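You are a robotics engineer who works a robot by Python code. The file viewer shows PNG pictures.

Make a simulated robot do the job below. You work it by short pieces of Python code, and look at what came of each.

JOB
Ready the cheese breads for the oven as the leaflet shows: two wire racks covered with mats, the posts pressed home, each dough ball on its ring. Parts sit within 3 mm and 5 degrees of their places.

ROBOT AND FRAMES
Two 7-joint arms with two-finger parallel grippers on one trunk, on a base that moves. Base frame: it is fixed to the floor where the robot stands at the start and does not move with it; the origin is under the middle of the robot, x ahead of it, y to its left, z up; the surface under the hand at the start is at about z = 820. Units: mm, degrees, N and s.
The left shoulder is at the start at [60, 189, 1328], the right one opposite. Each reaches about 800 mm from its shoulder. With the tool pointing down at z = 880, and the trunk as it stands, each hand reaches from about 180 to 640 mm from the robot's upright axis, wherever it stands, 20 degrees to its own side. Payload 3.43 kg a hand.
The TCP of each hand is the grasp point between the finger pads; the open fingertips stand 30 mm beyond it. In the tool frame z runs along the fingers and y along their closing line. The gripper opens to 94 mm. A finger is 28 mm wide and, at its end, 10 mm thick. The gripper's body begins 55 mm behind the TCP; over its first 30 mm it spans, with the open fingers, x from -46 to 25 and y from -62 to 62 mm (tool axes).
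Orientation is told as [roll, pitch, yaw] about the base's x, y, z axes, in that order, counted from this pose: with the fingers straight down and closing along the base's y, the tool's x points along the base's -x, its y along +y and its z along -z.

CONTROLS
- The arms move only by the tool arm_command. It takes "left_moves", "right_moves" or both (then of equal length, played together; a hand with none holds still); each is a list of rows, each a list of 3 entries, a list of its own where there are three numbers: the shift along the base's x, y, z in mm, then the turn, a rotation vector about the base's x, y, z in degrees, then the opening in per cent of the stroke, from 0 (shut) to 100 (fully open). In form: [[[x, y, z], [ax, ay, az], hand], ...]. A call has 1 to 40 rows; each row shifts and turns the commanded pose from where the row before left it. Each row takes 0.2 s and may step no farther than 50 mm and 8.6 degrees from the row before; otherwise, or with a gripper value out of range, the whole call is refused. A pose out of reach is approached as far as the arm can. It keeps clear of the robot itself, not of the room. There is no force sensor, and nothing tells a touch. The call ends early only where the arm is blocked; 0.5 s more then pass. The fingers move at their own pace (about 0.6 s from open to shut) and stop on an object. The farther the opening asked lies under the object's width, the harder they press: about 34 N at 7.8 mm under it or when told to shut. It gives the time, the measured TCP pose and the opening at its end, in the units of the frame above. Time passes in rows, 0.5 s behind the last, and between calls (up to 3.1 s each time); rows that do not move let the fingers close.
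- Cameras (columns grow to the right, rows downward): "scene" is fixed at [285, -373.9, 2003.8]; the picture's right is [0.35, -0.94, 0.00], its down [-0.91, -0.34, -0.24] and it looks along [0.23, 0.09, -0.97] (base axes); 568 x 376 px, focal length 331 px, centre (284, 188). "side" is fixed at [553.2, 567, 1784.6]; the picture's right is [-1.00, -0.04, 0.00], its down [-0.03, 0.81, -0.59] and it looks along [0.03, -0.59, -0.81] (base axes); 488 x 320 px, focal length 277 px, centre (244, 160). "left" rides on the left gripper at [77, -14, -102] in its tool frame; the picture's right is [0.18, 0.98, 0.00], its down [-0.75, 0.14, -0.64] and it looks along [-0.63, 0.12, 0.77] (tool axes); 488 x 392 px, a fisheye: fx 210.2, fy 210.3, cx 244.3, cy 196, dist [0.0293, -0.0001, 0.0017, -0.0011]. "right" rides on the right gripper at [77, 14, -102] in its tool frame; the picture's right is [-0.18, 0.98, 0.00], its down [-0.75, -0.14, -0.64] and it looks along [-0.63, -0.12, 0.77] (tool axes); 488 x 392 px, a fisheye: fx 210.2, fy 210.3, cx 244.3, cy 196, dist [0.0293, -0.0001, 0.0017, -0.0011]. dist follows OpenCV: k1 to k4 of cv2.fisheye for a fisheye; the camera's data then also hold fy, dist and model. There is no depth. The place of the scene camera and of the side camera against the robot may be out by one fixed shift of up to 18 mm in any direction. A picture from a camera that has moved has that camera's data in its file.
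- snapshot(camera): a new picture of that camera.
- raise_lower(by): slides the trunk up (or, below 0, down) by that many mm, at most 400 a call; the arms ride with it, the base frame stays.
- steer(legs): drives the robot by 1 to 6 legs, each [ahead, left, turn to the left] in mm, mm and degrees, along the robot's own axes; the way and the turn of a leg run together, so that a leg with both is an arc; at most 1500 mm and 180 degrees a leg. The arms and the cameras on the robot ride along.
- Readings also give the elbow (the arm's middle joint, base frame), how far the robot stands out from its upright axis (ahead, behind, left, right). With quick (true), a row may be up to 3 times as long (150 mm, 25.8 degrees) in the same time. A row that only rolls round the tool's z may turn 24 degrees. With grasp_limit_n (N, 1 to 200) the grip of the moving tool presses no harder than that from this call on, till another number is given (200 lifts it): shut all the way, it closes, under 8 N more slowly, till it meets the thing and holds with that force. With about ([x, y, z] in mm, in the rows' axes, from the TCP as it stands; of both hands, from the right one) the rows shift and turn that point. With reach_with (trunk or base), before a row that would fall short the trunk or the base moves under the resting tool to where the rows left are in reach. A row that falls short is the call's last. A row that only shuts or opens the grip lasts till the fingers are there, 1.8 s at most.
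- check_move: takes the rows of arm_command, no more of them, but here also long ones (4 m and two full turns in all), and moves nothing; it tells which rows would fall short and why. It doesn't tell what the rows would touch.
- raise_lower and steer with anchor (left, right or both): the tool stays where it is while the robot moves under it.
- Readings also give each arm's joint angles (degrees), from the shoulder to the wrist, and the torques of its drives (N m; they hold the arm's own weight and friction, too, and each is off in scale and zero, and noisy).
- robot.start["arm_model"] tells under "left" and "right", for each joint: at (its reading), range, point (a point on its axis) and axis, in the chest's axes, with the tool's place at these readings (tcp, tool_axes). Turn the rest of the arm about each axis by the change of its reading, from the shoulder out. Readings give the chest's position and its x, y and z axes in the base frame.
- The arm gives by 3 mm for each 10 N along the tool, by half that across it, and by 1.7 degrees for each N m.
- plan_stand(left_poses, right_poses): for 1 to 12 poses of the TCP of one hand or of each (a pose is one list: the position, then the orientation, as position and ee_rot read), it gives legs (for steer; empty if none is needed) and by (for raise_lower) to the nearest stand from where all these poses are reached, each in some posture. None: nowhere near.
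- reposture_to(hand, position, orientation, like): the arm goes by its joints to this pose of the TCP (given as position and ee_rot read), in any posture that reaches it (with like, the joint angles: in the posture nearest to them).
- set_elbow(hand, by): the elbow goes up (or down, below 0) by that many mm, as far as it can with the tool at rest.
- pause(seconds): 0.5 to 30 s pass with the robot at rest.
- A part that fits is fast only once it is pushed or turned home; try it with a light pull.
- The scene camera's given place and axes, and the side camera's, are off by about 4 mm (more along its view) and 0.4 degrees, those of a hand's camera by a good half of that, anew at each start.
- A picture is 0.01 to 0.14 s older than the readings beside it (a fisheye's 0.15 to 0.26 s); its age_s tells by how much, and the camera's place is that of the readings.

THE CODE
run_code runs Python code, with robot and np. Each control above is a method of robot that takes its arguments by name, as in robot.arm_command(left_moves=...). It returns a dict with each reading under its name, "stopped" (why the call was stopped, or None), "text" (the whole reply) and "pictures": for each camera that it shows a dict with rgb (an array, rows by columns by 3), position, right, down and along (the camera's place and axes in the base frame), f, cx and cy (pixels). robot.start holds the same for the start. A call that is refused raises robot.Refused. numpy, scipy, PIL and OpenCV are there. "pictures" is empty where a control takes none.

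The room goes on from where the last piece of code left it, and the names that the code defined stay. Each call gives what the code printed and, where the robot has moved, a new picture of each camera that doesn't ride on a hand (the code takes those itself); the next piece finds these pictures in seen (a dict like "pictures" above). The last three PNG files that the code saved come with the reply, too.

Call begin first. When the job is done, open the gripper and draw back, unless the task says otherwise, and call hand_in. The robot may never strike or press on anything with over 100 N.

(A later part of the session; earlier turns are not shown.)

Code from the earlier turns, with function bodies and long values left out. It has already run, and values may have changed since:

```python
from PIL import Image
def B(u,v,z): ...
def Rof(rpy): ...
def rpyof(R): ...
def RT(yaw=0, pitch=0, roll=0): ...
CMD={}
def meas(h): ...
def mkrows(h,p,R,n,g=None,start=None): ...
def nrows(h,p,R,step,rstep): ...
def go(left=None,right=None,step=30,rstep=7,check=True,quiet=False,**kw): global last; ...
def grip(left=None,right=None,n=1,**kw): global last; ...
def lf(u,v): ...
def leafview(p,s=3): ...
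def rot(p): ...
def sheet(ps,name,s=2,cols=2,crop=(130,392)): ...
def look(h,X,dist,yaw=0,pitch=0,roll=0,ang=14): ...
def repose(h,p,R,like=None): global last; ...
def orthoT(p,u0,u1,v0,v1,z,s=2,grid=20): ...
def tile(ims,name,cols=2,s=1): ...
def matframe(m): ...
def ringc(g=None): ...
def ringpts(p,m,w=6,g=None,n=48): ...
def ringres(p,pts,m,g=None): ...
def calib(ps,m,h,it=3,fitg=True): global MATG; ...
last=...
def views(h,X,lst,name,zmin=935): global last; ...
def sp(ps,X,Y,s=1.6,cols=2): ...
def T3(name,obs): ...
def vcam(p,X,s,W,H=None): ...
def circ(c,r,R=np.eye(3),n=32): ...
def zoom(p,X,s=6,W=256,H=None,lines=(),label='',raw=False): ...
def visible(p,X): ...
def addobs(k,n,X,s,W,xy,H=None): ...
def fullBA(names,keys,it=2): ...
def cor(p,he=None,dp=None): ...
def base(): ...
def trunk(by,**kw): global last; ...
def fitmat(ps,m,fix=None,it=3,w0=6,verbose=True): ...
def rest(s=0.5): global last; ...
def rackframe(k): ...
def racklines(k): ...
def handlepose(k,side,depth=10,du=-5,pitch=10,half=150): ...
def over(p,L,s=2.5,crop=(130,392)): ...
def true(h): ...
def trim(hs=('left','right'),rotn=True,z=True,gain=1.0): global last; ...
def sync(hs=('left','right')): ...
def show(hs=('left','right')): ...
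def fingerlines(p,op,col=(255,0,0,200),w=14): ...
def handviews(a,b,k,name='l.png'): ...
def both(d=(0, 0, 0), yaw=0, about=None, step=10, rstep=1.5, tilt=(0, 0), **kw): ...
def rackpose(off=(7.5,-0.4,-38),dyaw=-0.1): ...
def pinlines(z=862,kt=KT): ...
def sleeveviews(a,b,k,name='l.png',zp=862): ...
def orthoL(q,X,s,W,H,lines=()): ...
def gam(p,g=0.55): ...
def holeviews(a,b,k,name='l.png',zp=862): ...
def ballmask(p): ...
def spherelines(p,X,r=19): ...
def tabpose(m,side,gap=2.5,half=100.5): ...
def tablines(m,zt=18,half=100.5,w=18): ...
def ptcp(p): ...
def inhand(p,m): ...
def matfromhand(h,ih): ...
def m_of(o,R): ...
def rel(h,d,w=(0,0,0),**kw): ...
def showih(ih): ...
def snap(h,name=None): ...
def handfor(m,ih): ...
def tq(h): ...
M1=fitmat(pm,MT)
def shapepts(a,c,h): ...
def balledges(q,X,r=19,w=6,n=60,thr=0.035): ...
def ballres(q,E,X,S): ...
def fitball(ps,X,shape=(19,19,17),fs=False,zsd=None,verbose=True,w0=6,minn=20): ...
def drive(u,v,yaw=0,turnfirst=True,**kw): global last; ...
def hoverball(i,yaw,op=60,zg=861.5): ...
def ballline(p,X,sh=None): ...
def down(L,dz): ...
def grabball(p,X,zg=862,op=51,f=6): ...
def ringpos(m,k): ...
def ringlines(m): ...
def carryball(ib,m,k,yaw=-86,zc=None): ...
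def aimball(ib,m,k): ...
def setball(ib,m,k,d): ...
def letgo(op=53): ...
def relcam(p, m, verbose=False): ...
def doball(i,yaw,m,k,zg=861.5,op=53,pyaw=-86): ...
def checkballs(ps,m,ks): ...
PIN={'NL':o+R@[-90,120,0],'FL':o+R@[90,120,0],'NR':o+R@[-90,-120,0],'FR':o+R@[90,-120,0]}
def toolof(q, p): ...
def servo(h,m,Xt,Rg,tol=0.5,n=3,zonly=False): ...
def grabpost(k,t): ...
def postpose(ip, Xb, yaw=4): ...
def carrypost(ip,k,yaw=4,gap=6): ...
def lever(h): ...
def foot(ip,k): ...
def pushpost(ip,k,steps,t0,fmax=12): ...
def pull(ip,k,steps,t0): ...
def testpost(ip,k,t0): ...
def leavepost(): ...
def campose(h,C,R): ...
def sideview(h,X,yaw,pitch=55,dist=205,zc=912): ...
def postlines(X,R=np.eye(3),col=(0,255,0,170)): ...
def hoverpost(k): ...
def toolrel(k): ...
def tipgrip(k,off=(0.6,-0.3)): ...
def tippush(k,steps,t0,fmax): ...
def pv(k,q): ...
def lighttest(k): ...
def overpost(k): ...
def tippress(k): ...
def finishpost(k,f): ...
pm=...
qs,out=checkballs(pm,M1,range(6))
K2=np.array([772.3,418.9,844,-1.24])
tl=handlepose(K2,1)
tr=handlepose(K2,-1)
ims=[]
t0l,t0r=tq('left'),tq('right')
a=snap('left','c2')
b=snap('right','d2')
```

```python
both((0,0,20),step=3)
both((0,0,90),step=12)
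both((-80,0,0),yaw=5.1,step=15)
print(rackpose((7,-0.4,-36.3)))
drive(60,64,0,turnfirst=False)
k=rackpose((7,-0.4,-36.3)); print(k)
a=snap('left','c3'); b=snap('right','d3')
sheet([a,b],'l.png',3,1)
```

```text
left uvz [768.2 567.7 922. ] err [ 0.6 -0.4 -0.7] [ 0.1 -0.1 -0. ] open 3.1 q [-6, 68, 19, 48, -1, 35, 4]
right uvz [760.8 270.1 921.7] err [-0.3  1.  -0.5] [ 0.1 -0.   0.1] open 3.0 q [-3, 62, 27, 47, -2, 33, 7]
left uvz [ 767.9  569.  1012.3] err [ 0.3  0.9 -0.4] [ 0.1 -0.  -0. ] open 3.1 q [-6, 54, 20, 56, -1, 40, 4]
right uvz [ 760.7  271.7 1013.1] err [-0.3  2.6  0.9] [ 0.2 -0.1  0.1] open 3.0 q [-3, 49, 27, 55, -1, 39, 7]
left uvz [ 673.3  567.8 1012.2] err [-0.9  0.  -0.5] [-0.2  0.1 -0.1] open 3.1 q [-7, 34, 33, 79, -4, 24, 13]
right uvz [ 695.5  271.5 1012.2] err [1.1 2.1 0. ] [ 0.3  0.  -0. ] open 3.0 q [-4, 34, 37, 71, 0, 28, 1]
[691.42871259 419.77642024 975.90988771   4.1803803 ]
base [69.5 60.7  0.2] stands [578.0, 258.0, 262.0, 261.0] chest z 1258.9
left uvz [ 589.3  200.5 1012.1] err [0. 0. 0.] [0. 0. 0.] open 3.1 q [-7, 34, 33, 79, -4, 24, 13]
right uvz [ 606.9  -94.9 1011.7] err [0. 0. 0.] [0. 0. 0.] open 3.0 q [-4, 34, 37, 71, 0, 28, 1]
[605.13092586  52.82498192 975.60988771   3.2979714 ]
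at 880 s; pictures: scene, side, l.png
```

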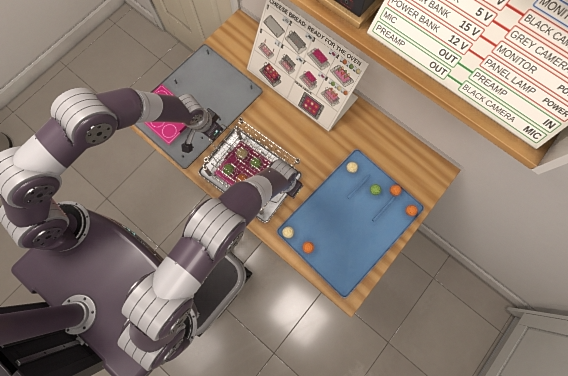

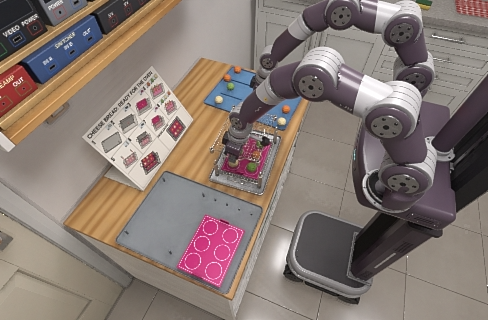

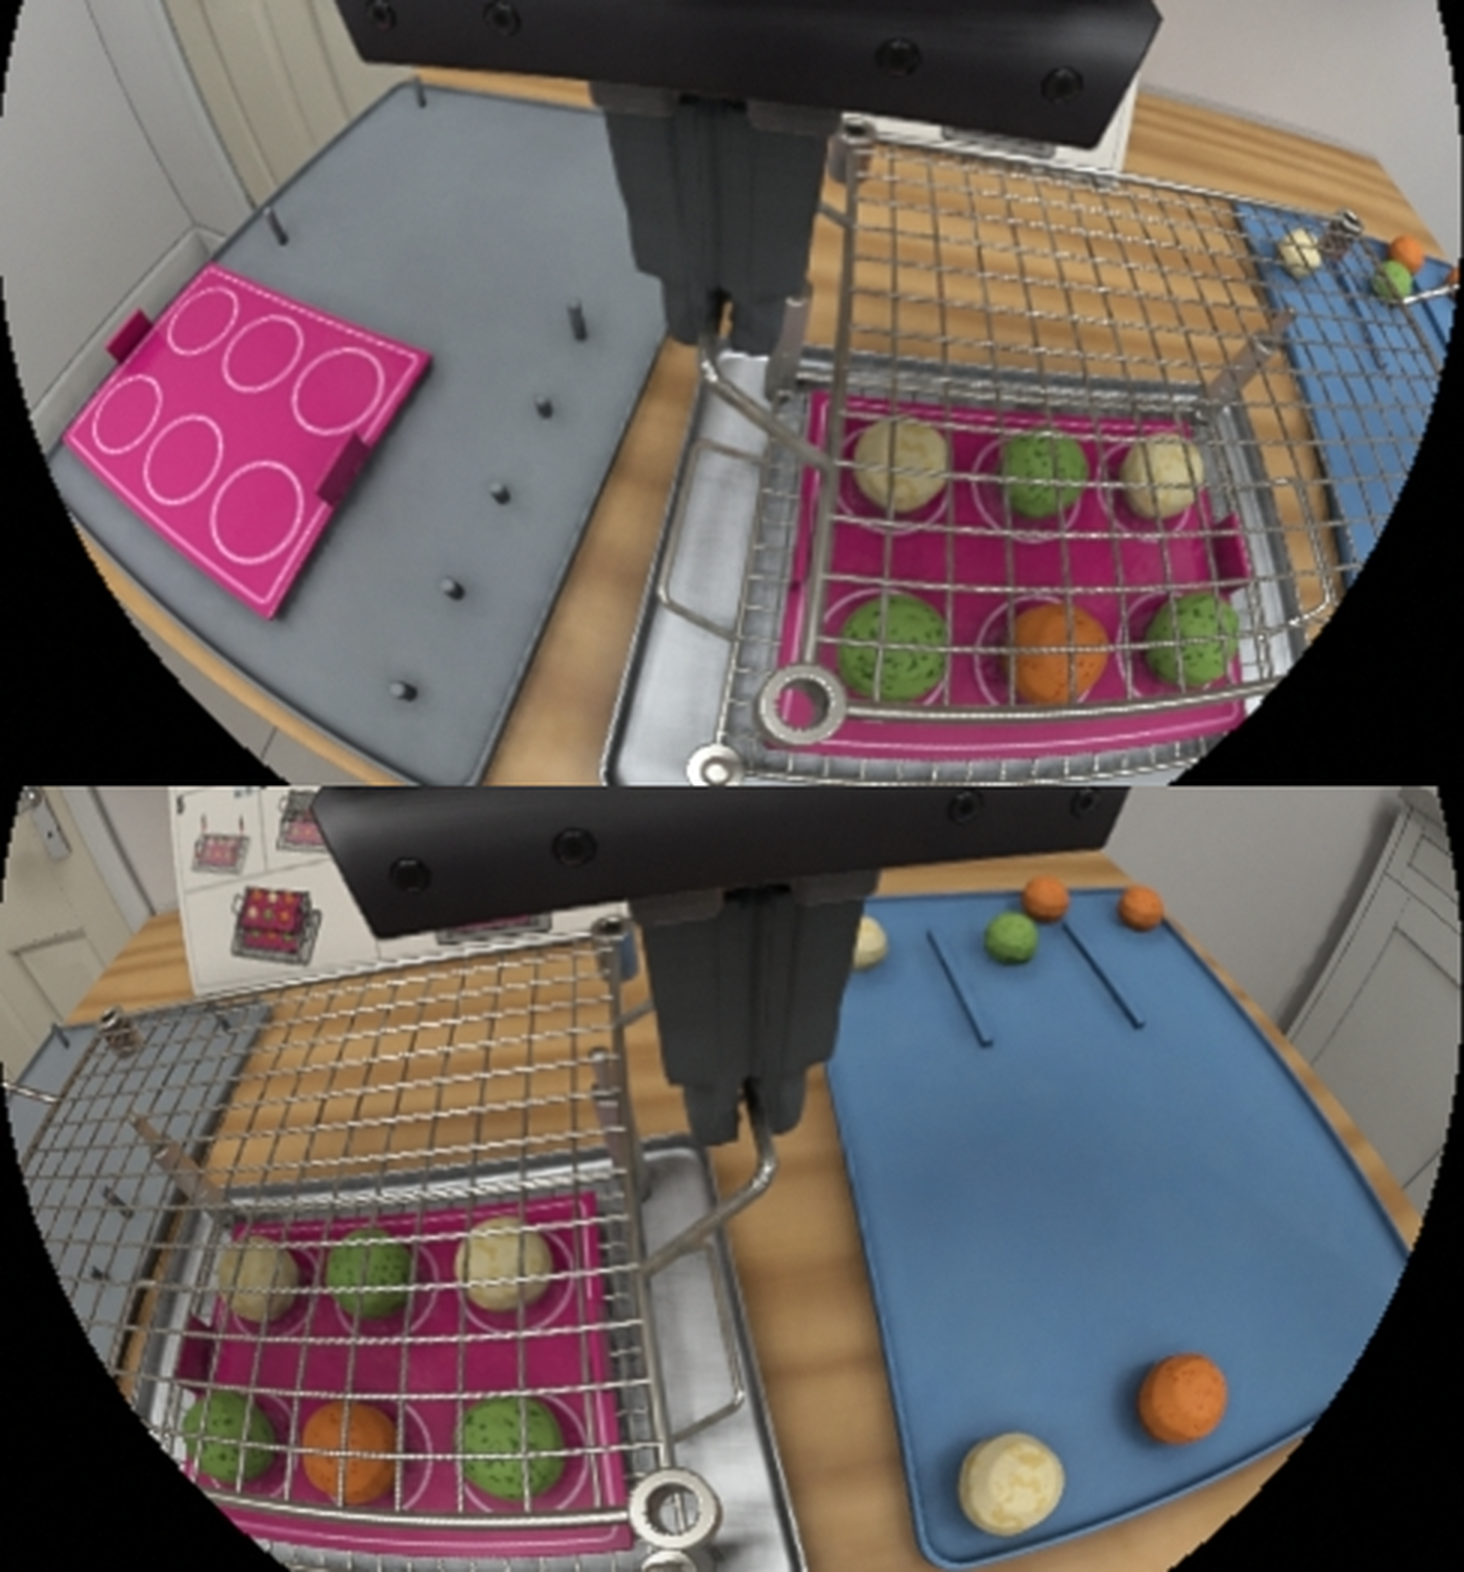

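```python
OF2=(7,-0.4,-36.3)
KU=np.array([590.6,63.8,924.4,3.9])
both((591.3-k[0],63.8-k[1],0),yaw=4.0-k[3],step=8,quiet=True)
both((0,0,952.5-k[2]),step=6); rest()
k=rackpose(OF2); print(k)
a=snap('left','c4'); b=snap('right','d4'); holeviews(a,b,k,zp=926.4); sleeveviews(a,b,k,'l2.png',zp=926.4)
```

```text
left uvz [575.3 214.9 988. ] err [ 1.6  3.5 -1. ] [0.1 0.1 0.1] open 3.1 q [-6, 34, 36, 81, -4, 19, 13]
right uvz [595.7 -82.9 988.5] err [ 0.8  0.9 -0.1] [-0.   0.1  0.1] open 3.0 q [-5, 36, 39, 72, 0, 24, 2]
[592.4953562   66.04280217 952.30988771   3.8548122 ]
camera over sleeve [-14.   12.9 125.3]
camera over sleeve [ -8.5 -17.6 125.2]
at 882 s; pictures: scene, side, l.png, l2.png
```

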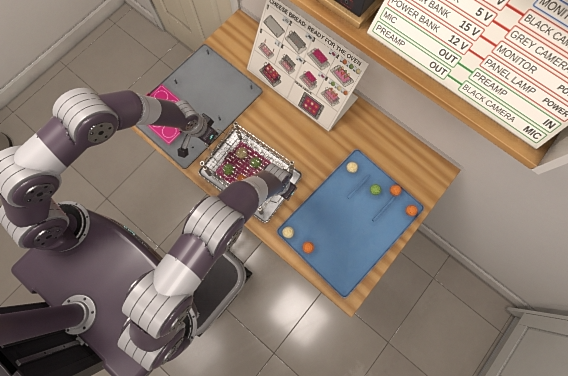

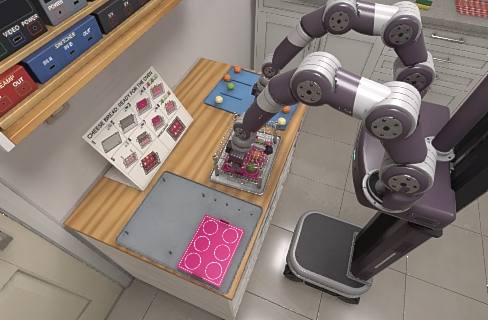

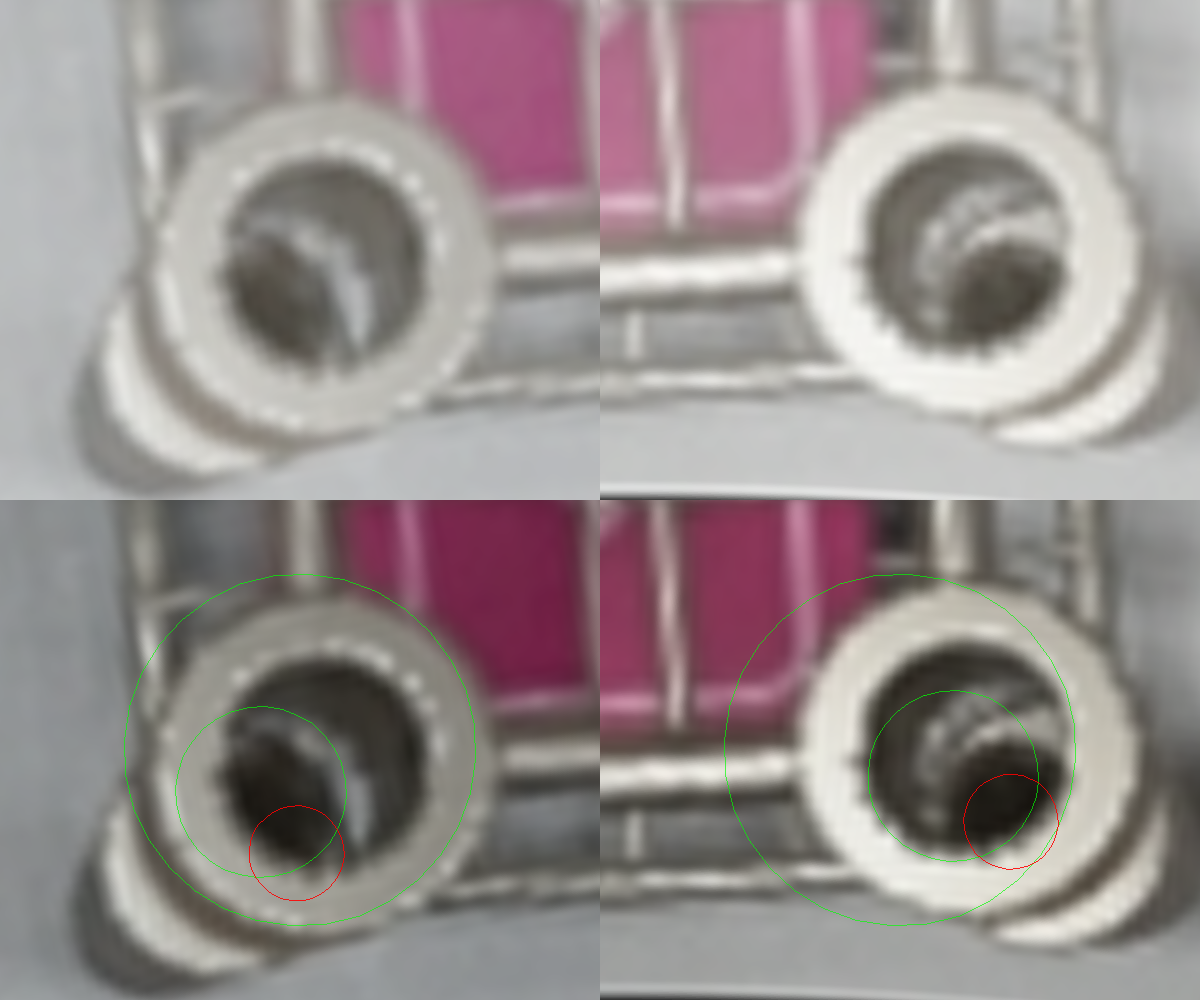

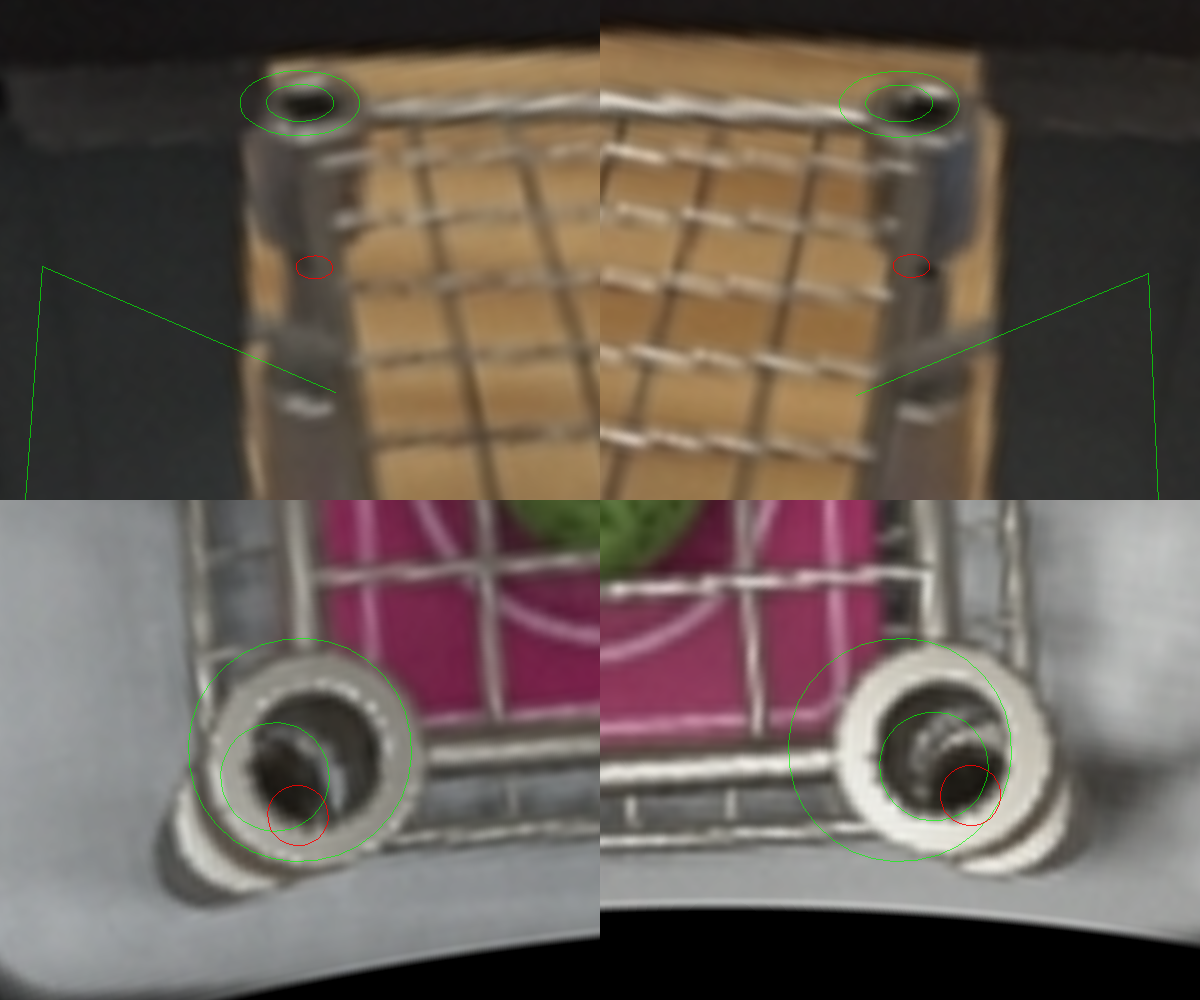

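```python
both((-0.8,0.6,-3),yaw=-0.2,step=2); rest()
k=rackpose(OF2); print(k)
a=snap('left','c5'); b=snap('right','d5'); holeviews(a,b,k,zp=926.4)
```

```text
left uvz [572.9 212.8 985.8] err [-0.5  0.8 -0.2] [0.3 0.1 0.2] open 3.1 q [-6, 35, 36, 81, -5, 19, 14]
right uvz [593.9 -83.1 985.1] err [ 0.4  0.1 -0.5] [-0.   0.1  0.3] open 3.0 q [-5, 36, 39, 72, 0, 24, 2]
[590.50585554  64.92858071 949.25988771   3.94005021]
camera over sleeve [-12.   14.9 125.3]
camera over sleeve [ -7.9 -13.1 124.5]
at 884 s; pictures: scene, side, l.png
```

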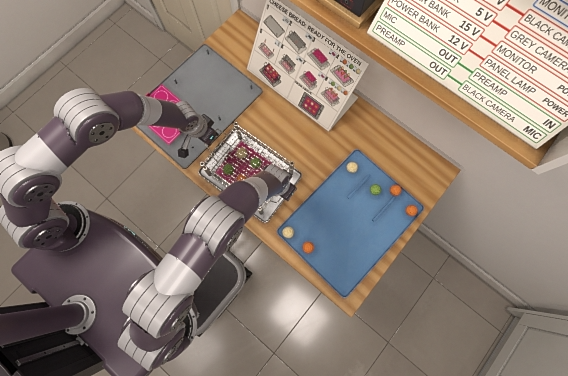

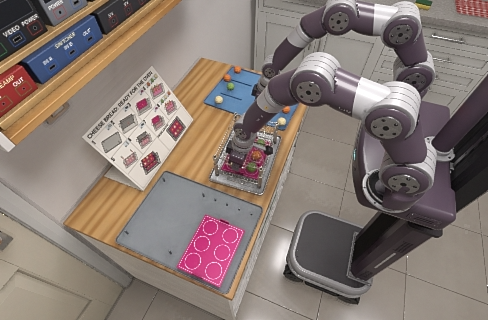

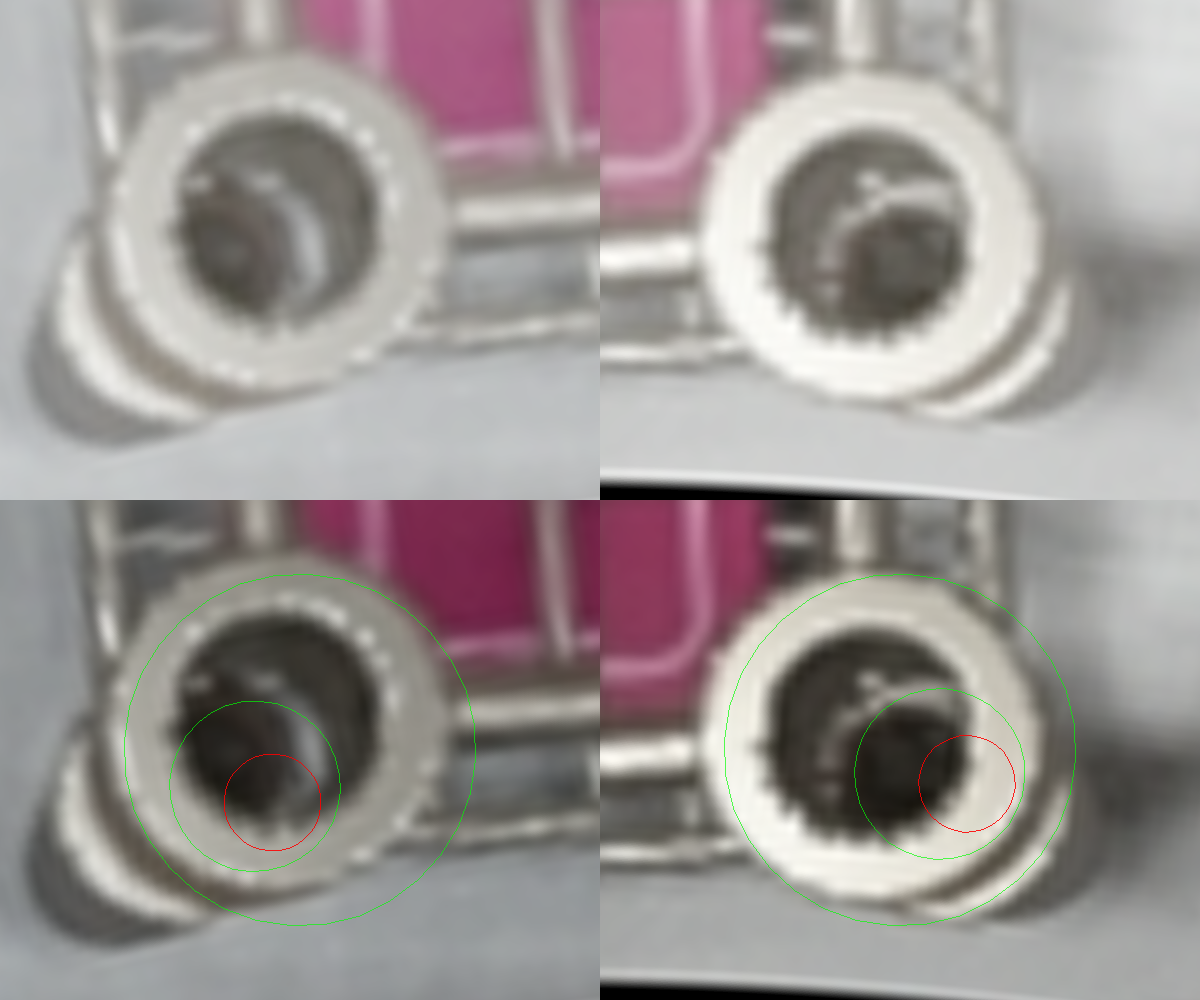

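```python
both((-0.3,0.7,-1.5),yaw=-0.12,step=1); rest(); t0l,t0r=tq('left'),tq('right')
for s in (3,3,4):
    both((0,0,-s),step=1.5,quiet=True); rest(); fl=(tq('left')-t0l)[1]/lever('left'); fr=(tq('right')-t0r)[1]/lever('right'); print(rackpose(OF2).round(1),round(fl,1),round(fr,1))
    if max(fl,fr)>7: break
k=rackpose(OF2)
a=snap('left','c6'); b=snap('right','d6'); sleeveviews(a,b,k,'l2.png',zp=926.4)
```

```text
left uvz [574.4 214.4 985.3] err [1.  1.6 0.8] [0.3 0.  0.4] open 3.1 q [-6, 35, 36, 81, -5, 19, 13]
right uvz [594.3 -82.9 984.1] err [ 1.3 -0.3  0. ] [-0.3  0.1  0.4] open 3.0 q [-5, 36, 39, 72, -1, 23, 3]
[590.4  65.3 945.5   3.6] -0.5 0.5
[590.5  65.2 942.4   3.4] 0.3 1.0
[590.6  65.1 939.1   3.4] -1.0 0.4
at 889 s; pictures: scene, side, l2.png
```

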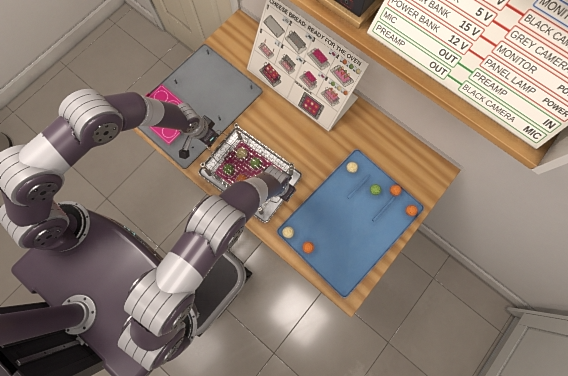

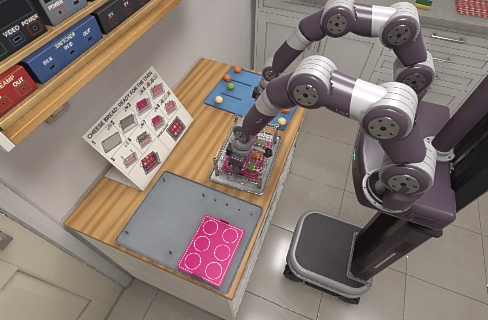

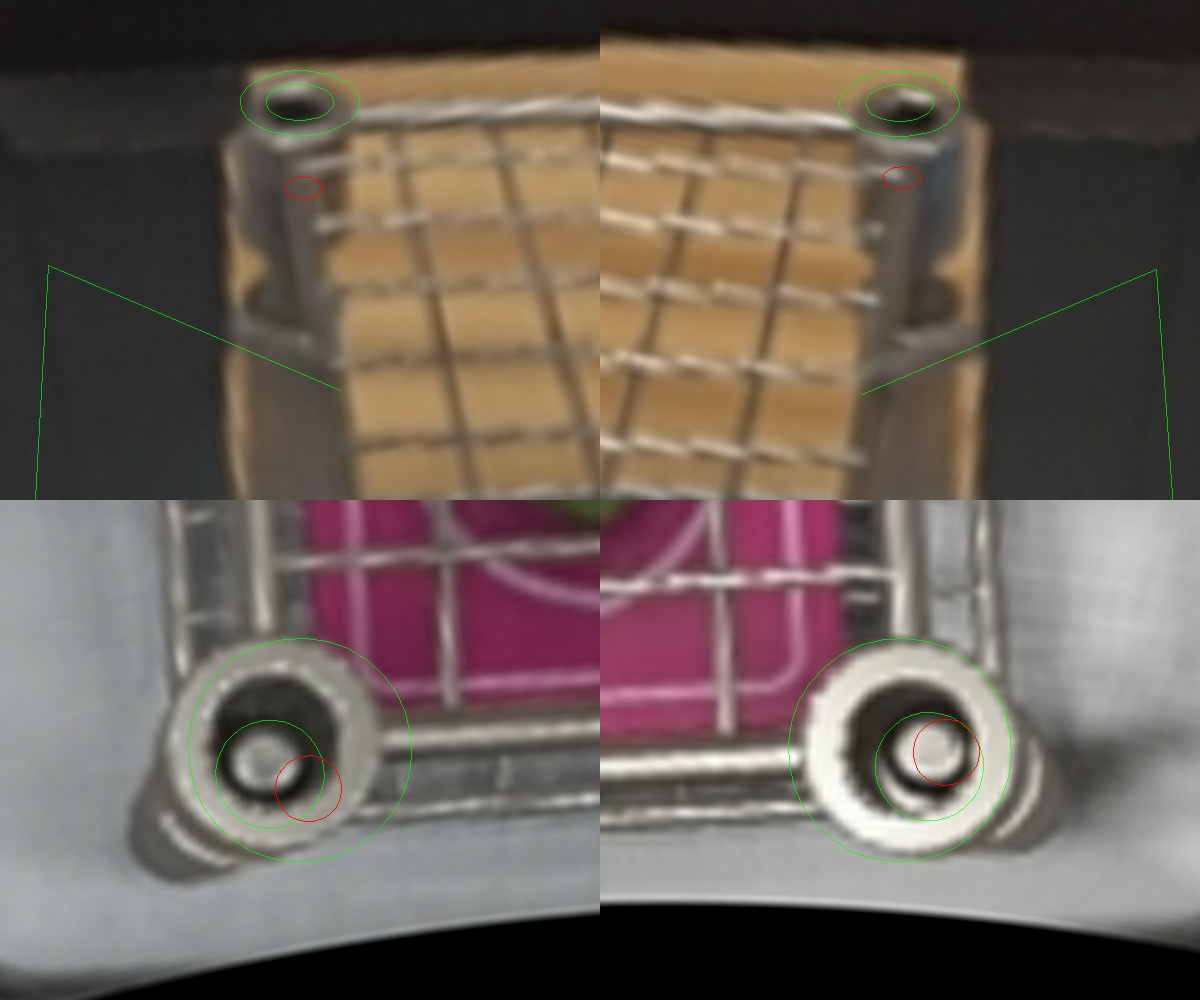

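```python
for s in (8,3,2,2,2,2,2):
    both((0,0,-s),step=2,quiet=True); rest(); fl=(tq('left')-t0l)[1]/lever('left'); fr=(tq('right')-t0r)[1]/lever('right'); print(rackpose(OF2).round(1),round(fl,1),round(fr,1))
    if min(fl,fr)>6 or max(fl,fr)>12: break
k=rackpose(OF2)
a=snap('left','c7'); b=snap('right','d7'); sleeveviews(a,b,k,'l2.png',zp=926.4)
```

```text
[590.8  64.9 929.4   3.5] -0.8 0.7
[590.4  65.  927.5   3.5] 0.8 -0.3
[591.3  65.6 926.    3.2] -0.9 0.9
[591.   65.4 925.6   3.2] -0.3 4.8
[591.   65.5 925.4   3.2] 4.3 8.3
[591.   65.5 925.3   3.3] 5.0 12.9
at 896 s; pictures: scene, side, l2.png
```

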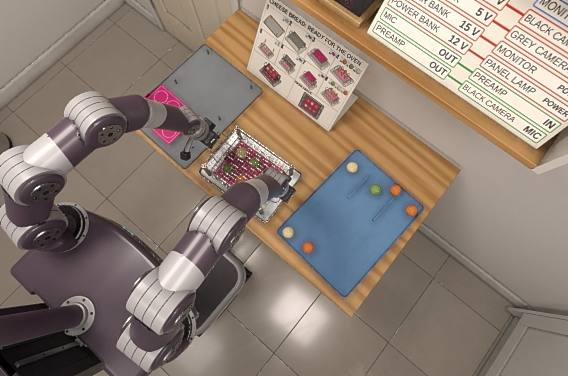

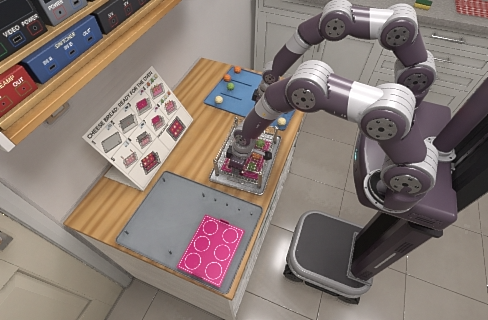

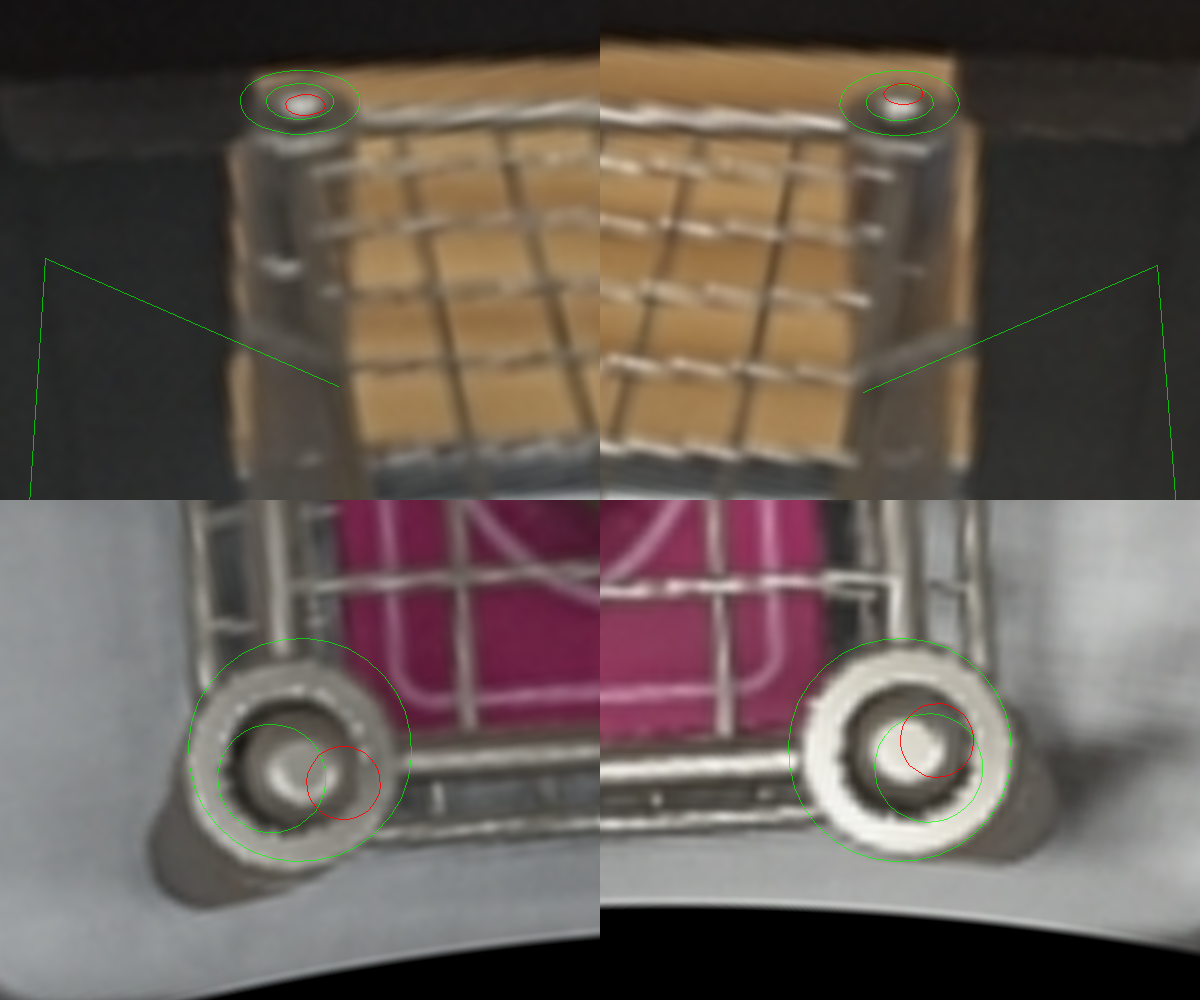

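```python
both((0,0,4),step=2); rest()
grip(left=20,right=20); rest()
both((0,0,70),step=10); rest()
a=snap('left','c8'); b=snap('right','d8')
qa=relcam(a,M1,True); qb=relcam(b,M1,True)
KU=np.array([590.6,63.7,924.4,3.85])
ims=[]
o,R=rackframe(KU)
for q,p in ((qa,a),(qb,b)):
    for s1 in (-1,1):
        for s2 in (-1,1):
            X=o+R@[90*s1,120*s2,0]
            if visible(p,X): ims.append(zoom(q,X,10,300,lines=[circ(X,8),circ(X+[0,0,2],2.6)],raw=True,label=p['hand']+str((s1,s2))))
tile(ims,'l2.png',4)
sheet([a,b],'l.png',3,1)
```

```text
left uvz [575.4 214.1 960.9] err [1.9 1.3 1.4] [ 0.1 -0.2  0.1] open 3.1 q [-6, 39, 36, 78, -5, 16, 13]
right uvz [592.7 -83.  962.2] err [-0.2 -0.5  3.1] [-0.1 -0.2  0.2] open 3.0 q [-5, 39, 40, 70, -1, 21, 3]
left uvz [575.8 215.1 959.7] err [2.3 2.3 0.2] [ 0.1 -0.1  0.1] open 19.0 q [-6, 39, 36, 78, -5, 16, 13]
right uvz [592.7 -82.5 959.1] err [-0.3  0.   0. ] [-0.1 -0.2  0.2] open 18.9 q [-5, 39, 40, 70, 0, 20, 2]
left uvz [ 574.3  214.1 1031.9] err [0.9 1.4 2.4] [ 0.  -0.2  0. ] open 19.0 q [-6, 29, 34, 84, -4, 24, 12]
right uvz [ 591.5  -83.9 1029.7] err [-1.5 -1.3  0.6] [-0.1 -0.2  0.2] open 18.9 q [-5, 29, 38, 75, 0, 27, 2]
mat [591.46  66.7  849.01   3.57   0.21  -0.29] n [125] rms 0.78
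mat [589.83  64.25 848.28   3.37  -0.26  -0.1 ] n [125] rms 0.89
at 901 s; pictures: scene, side, l2.png, l.png
```

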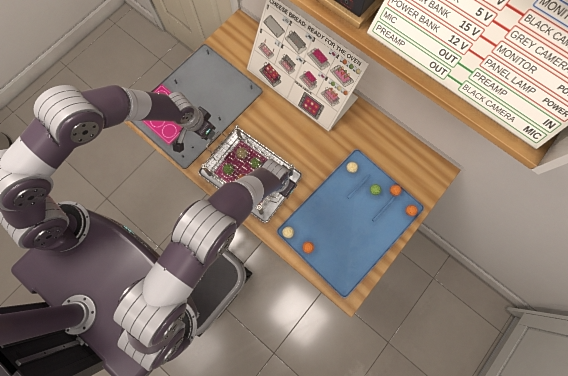

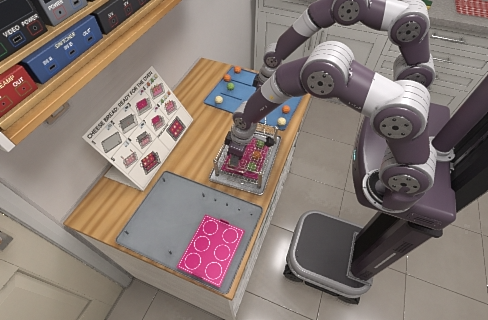

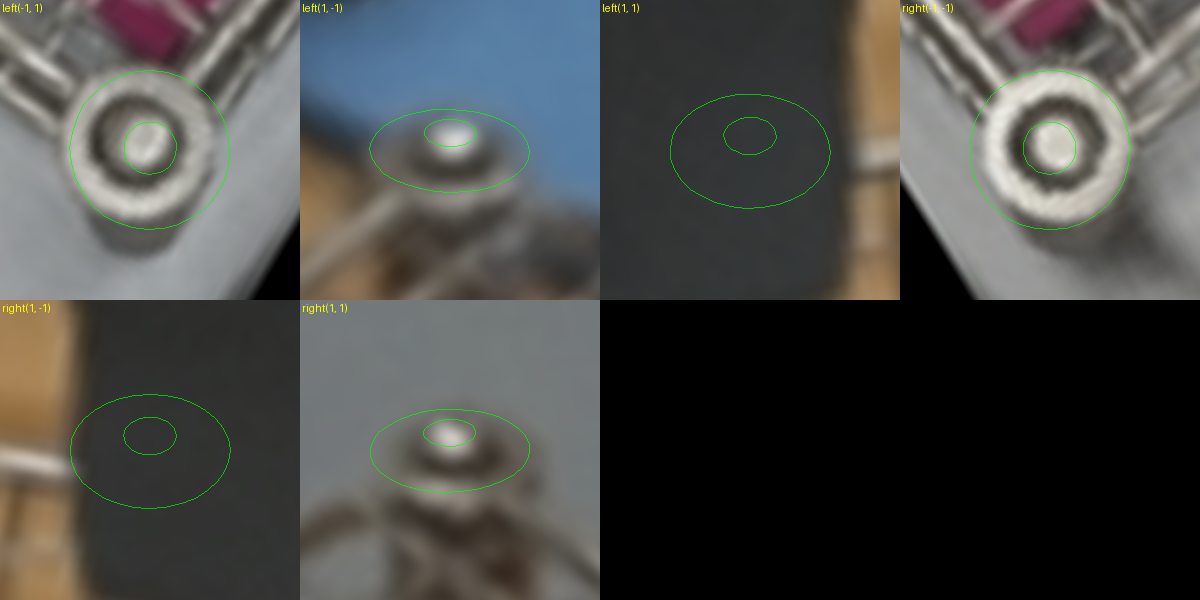

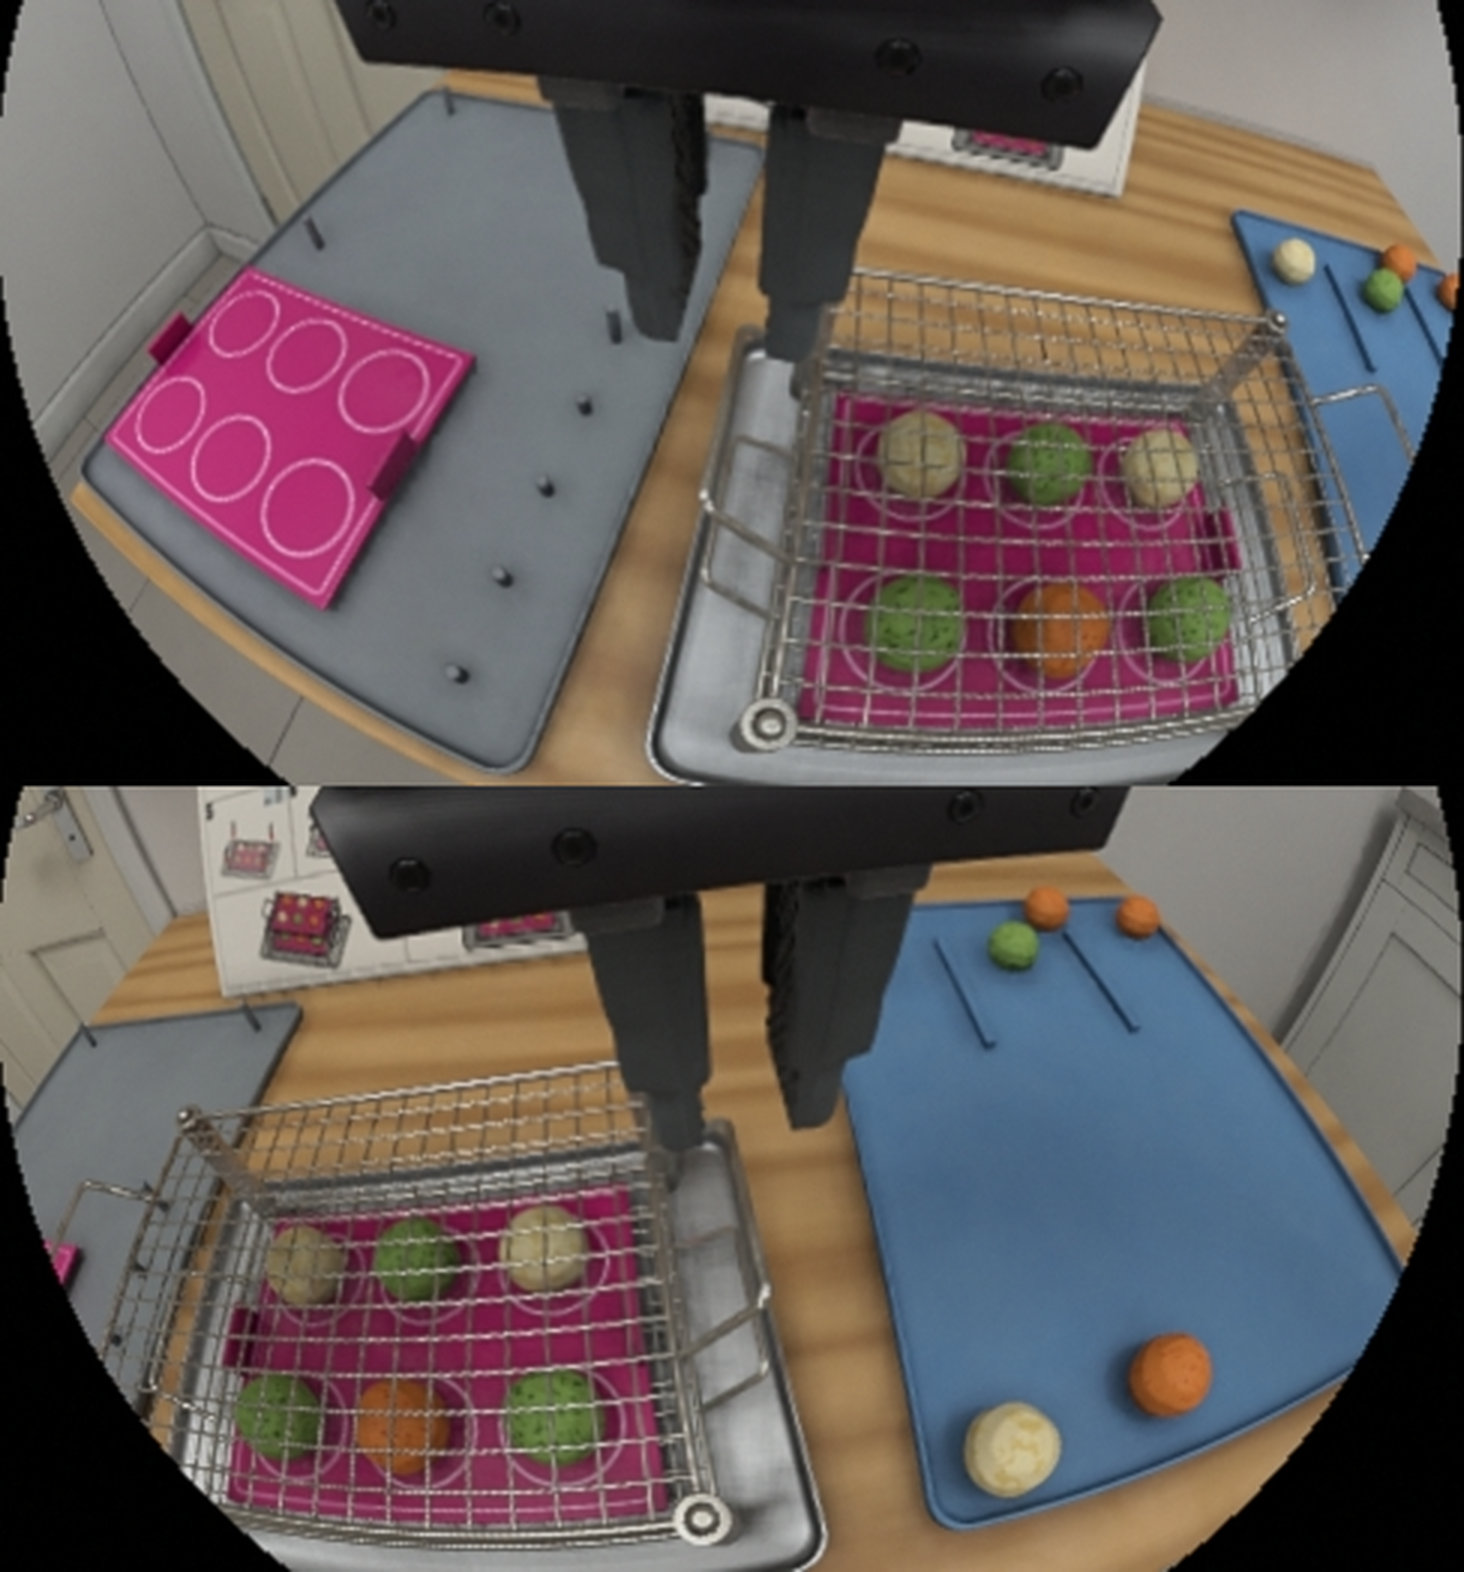

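```python
import inspect
show(); print(base())
```

```text
left uvz [ 574.6  214.2 1031.7] err [1.1 1.5 2.2] [ 0.1 -0.1  0.1] open 19.0 q [-6, 29, 34, 84, -4, 24, 12]
right uvz [ 591.8  -83.9 1029.4] err [-1.2 -1.3  0.3] [-0.1 -0.2  0.2] open 18.9 q [-5, 30, 38, 75, 0, 27, 2]
(np.float64(69.53537722829313), np.float64(60.85196228322445), np.float64(0.1999999999999993))
at 901 s; pictures: none, as the robot has not moved
```

```python
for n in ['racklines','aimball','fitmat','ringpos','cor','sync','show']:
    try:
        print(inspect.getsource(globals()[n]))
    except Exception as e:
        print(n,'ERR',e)
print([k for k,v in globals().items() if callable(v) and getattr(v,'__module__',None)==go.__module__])
a=robot.snapshot(camera='scene')['pictures']['scene']['rgb']; b=robot.snapshot(camera='side')['pictures']['side']['rgb']
Image.fromarray(a).resize((1420,940),Image.BICUBIC).save('sc.png'); Image.fromarray(b).resize((1220,800),Image.BICUBIC).save('si.png')
```

```text
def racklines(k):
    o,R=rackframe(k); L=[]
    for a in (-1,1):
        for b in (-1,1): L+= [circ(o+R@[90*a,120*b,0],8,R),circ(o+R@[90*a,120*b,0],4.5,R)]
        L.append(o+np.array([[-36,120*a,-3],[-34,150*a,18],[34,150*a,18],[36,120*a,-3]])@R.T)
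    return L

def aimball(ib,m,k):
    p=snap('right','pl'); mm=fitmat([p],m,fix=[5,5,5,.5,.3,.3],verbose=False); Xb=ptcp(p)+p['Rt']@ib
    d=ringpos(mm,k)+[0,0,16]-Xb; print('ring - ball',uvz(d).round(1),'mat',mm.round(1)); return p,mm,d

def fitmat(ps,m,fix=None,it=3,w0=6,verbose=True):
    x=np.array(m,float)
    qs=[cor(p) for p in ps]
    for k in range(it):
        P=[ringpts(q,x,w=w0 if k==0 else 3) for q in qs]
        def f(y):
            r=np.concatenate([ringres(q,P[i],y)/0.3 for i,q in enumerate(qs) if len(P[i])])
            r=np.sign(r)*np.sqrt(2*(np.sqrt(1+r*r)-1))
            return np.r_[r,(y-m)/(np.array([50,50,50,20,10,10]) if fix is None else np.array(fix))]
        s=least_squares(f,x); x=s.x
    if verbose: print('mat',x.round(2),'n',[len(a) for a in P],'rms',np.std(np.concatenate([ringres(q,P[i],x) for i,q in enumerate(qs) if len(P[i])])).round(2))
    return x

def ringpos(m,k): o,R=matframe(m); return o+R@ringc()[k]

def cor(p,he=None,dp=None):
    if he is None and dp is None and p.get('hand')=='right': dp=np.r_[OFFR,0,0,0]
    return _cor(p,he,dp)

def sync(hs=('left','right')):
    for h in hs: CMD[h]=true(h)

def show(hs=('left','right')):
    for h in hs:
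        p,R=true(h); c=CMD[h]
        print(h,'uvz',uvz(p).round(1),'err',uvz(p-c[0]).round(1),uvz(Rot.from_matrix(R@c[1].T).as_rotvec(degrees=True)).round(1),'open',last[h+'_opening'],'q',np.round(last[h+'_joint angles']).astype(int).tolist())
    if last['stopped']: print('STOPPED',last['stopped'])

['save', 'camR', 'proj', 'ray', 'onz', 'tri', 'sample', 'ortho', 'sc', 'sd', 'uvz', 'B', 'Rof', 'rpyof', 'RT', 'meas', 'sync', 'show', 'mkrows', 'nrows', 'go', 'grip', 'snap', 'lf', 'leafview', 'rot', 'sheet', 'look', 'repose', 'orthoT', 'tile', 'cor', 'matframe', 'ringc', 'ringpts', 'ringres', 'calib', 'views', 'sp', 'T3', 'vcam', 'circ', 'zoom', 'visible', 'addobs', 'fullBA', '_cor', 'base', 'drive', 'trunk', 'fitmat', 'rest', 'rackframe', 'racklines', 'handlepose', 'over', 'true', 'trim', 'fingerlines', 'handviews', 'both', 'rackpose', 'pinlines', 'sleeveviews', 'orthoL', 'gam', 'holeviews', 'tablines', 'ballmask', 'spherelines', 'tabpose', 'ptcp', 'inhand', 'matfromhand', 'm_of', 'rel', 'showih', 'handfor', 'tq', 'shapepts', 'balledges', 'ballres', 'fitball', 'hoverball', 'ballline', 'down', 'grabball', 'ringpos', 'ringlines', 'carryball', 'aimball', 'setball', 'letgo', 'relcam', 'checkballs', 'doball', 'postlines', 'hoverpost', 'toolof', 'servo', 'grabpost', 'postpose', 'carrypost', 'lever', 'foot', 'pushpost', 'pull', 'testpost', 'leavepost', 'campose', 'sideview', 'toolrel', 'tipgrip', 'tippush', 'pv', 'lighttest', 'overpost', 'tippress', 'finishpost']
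at 901 s; pictures: sc.png, si.png
```

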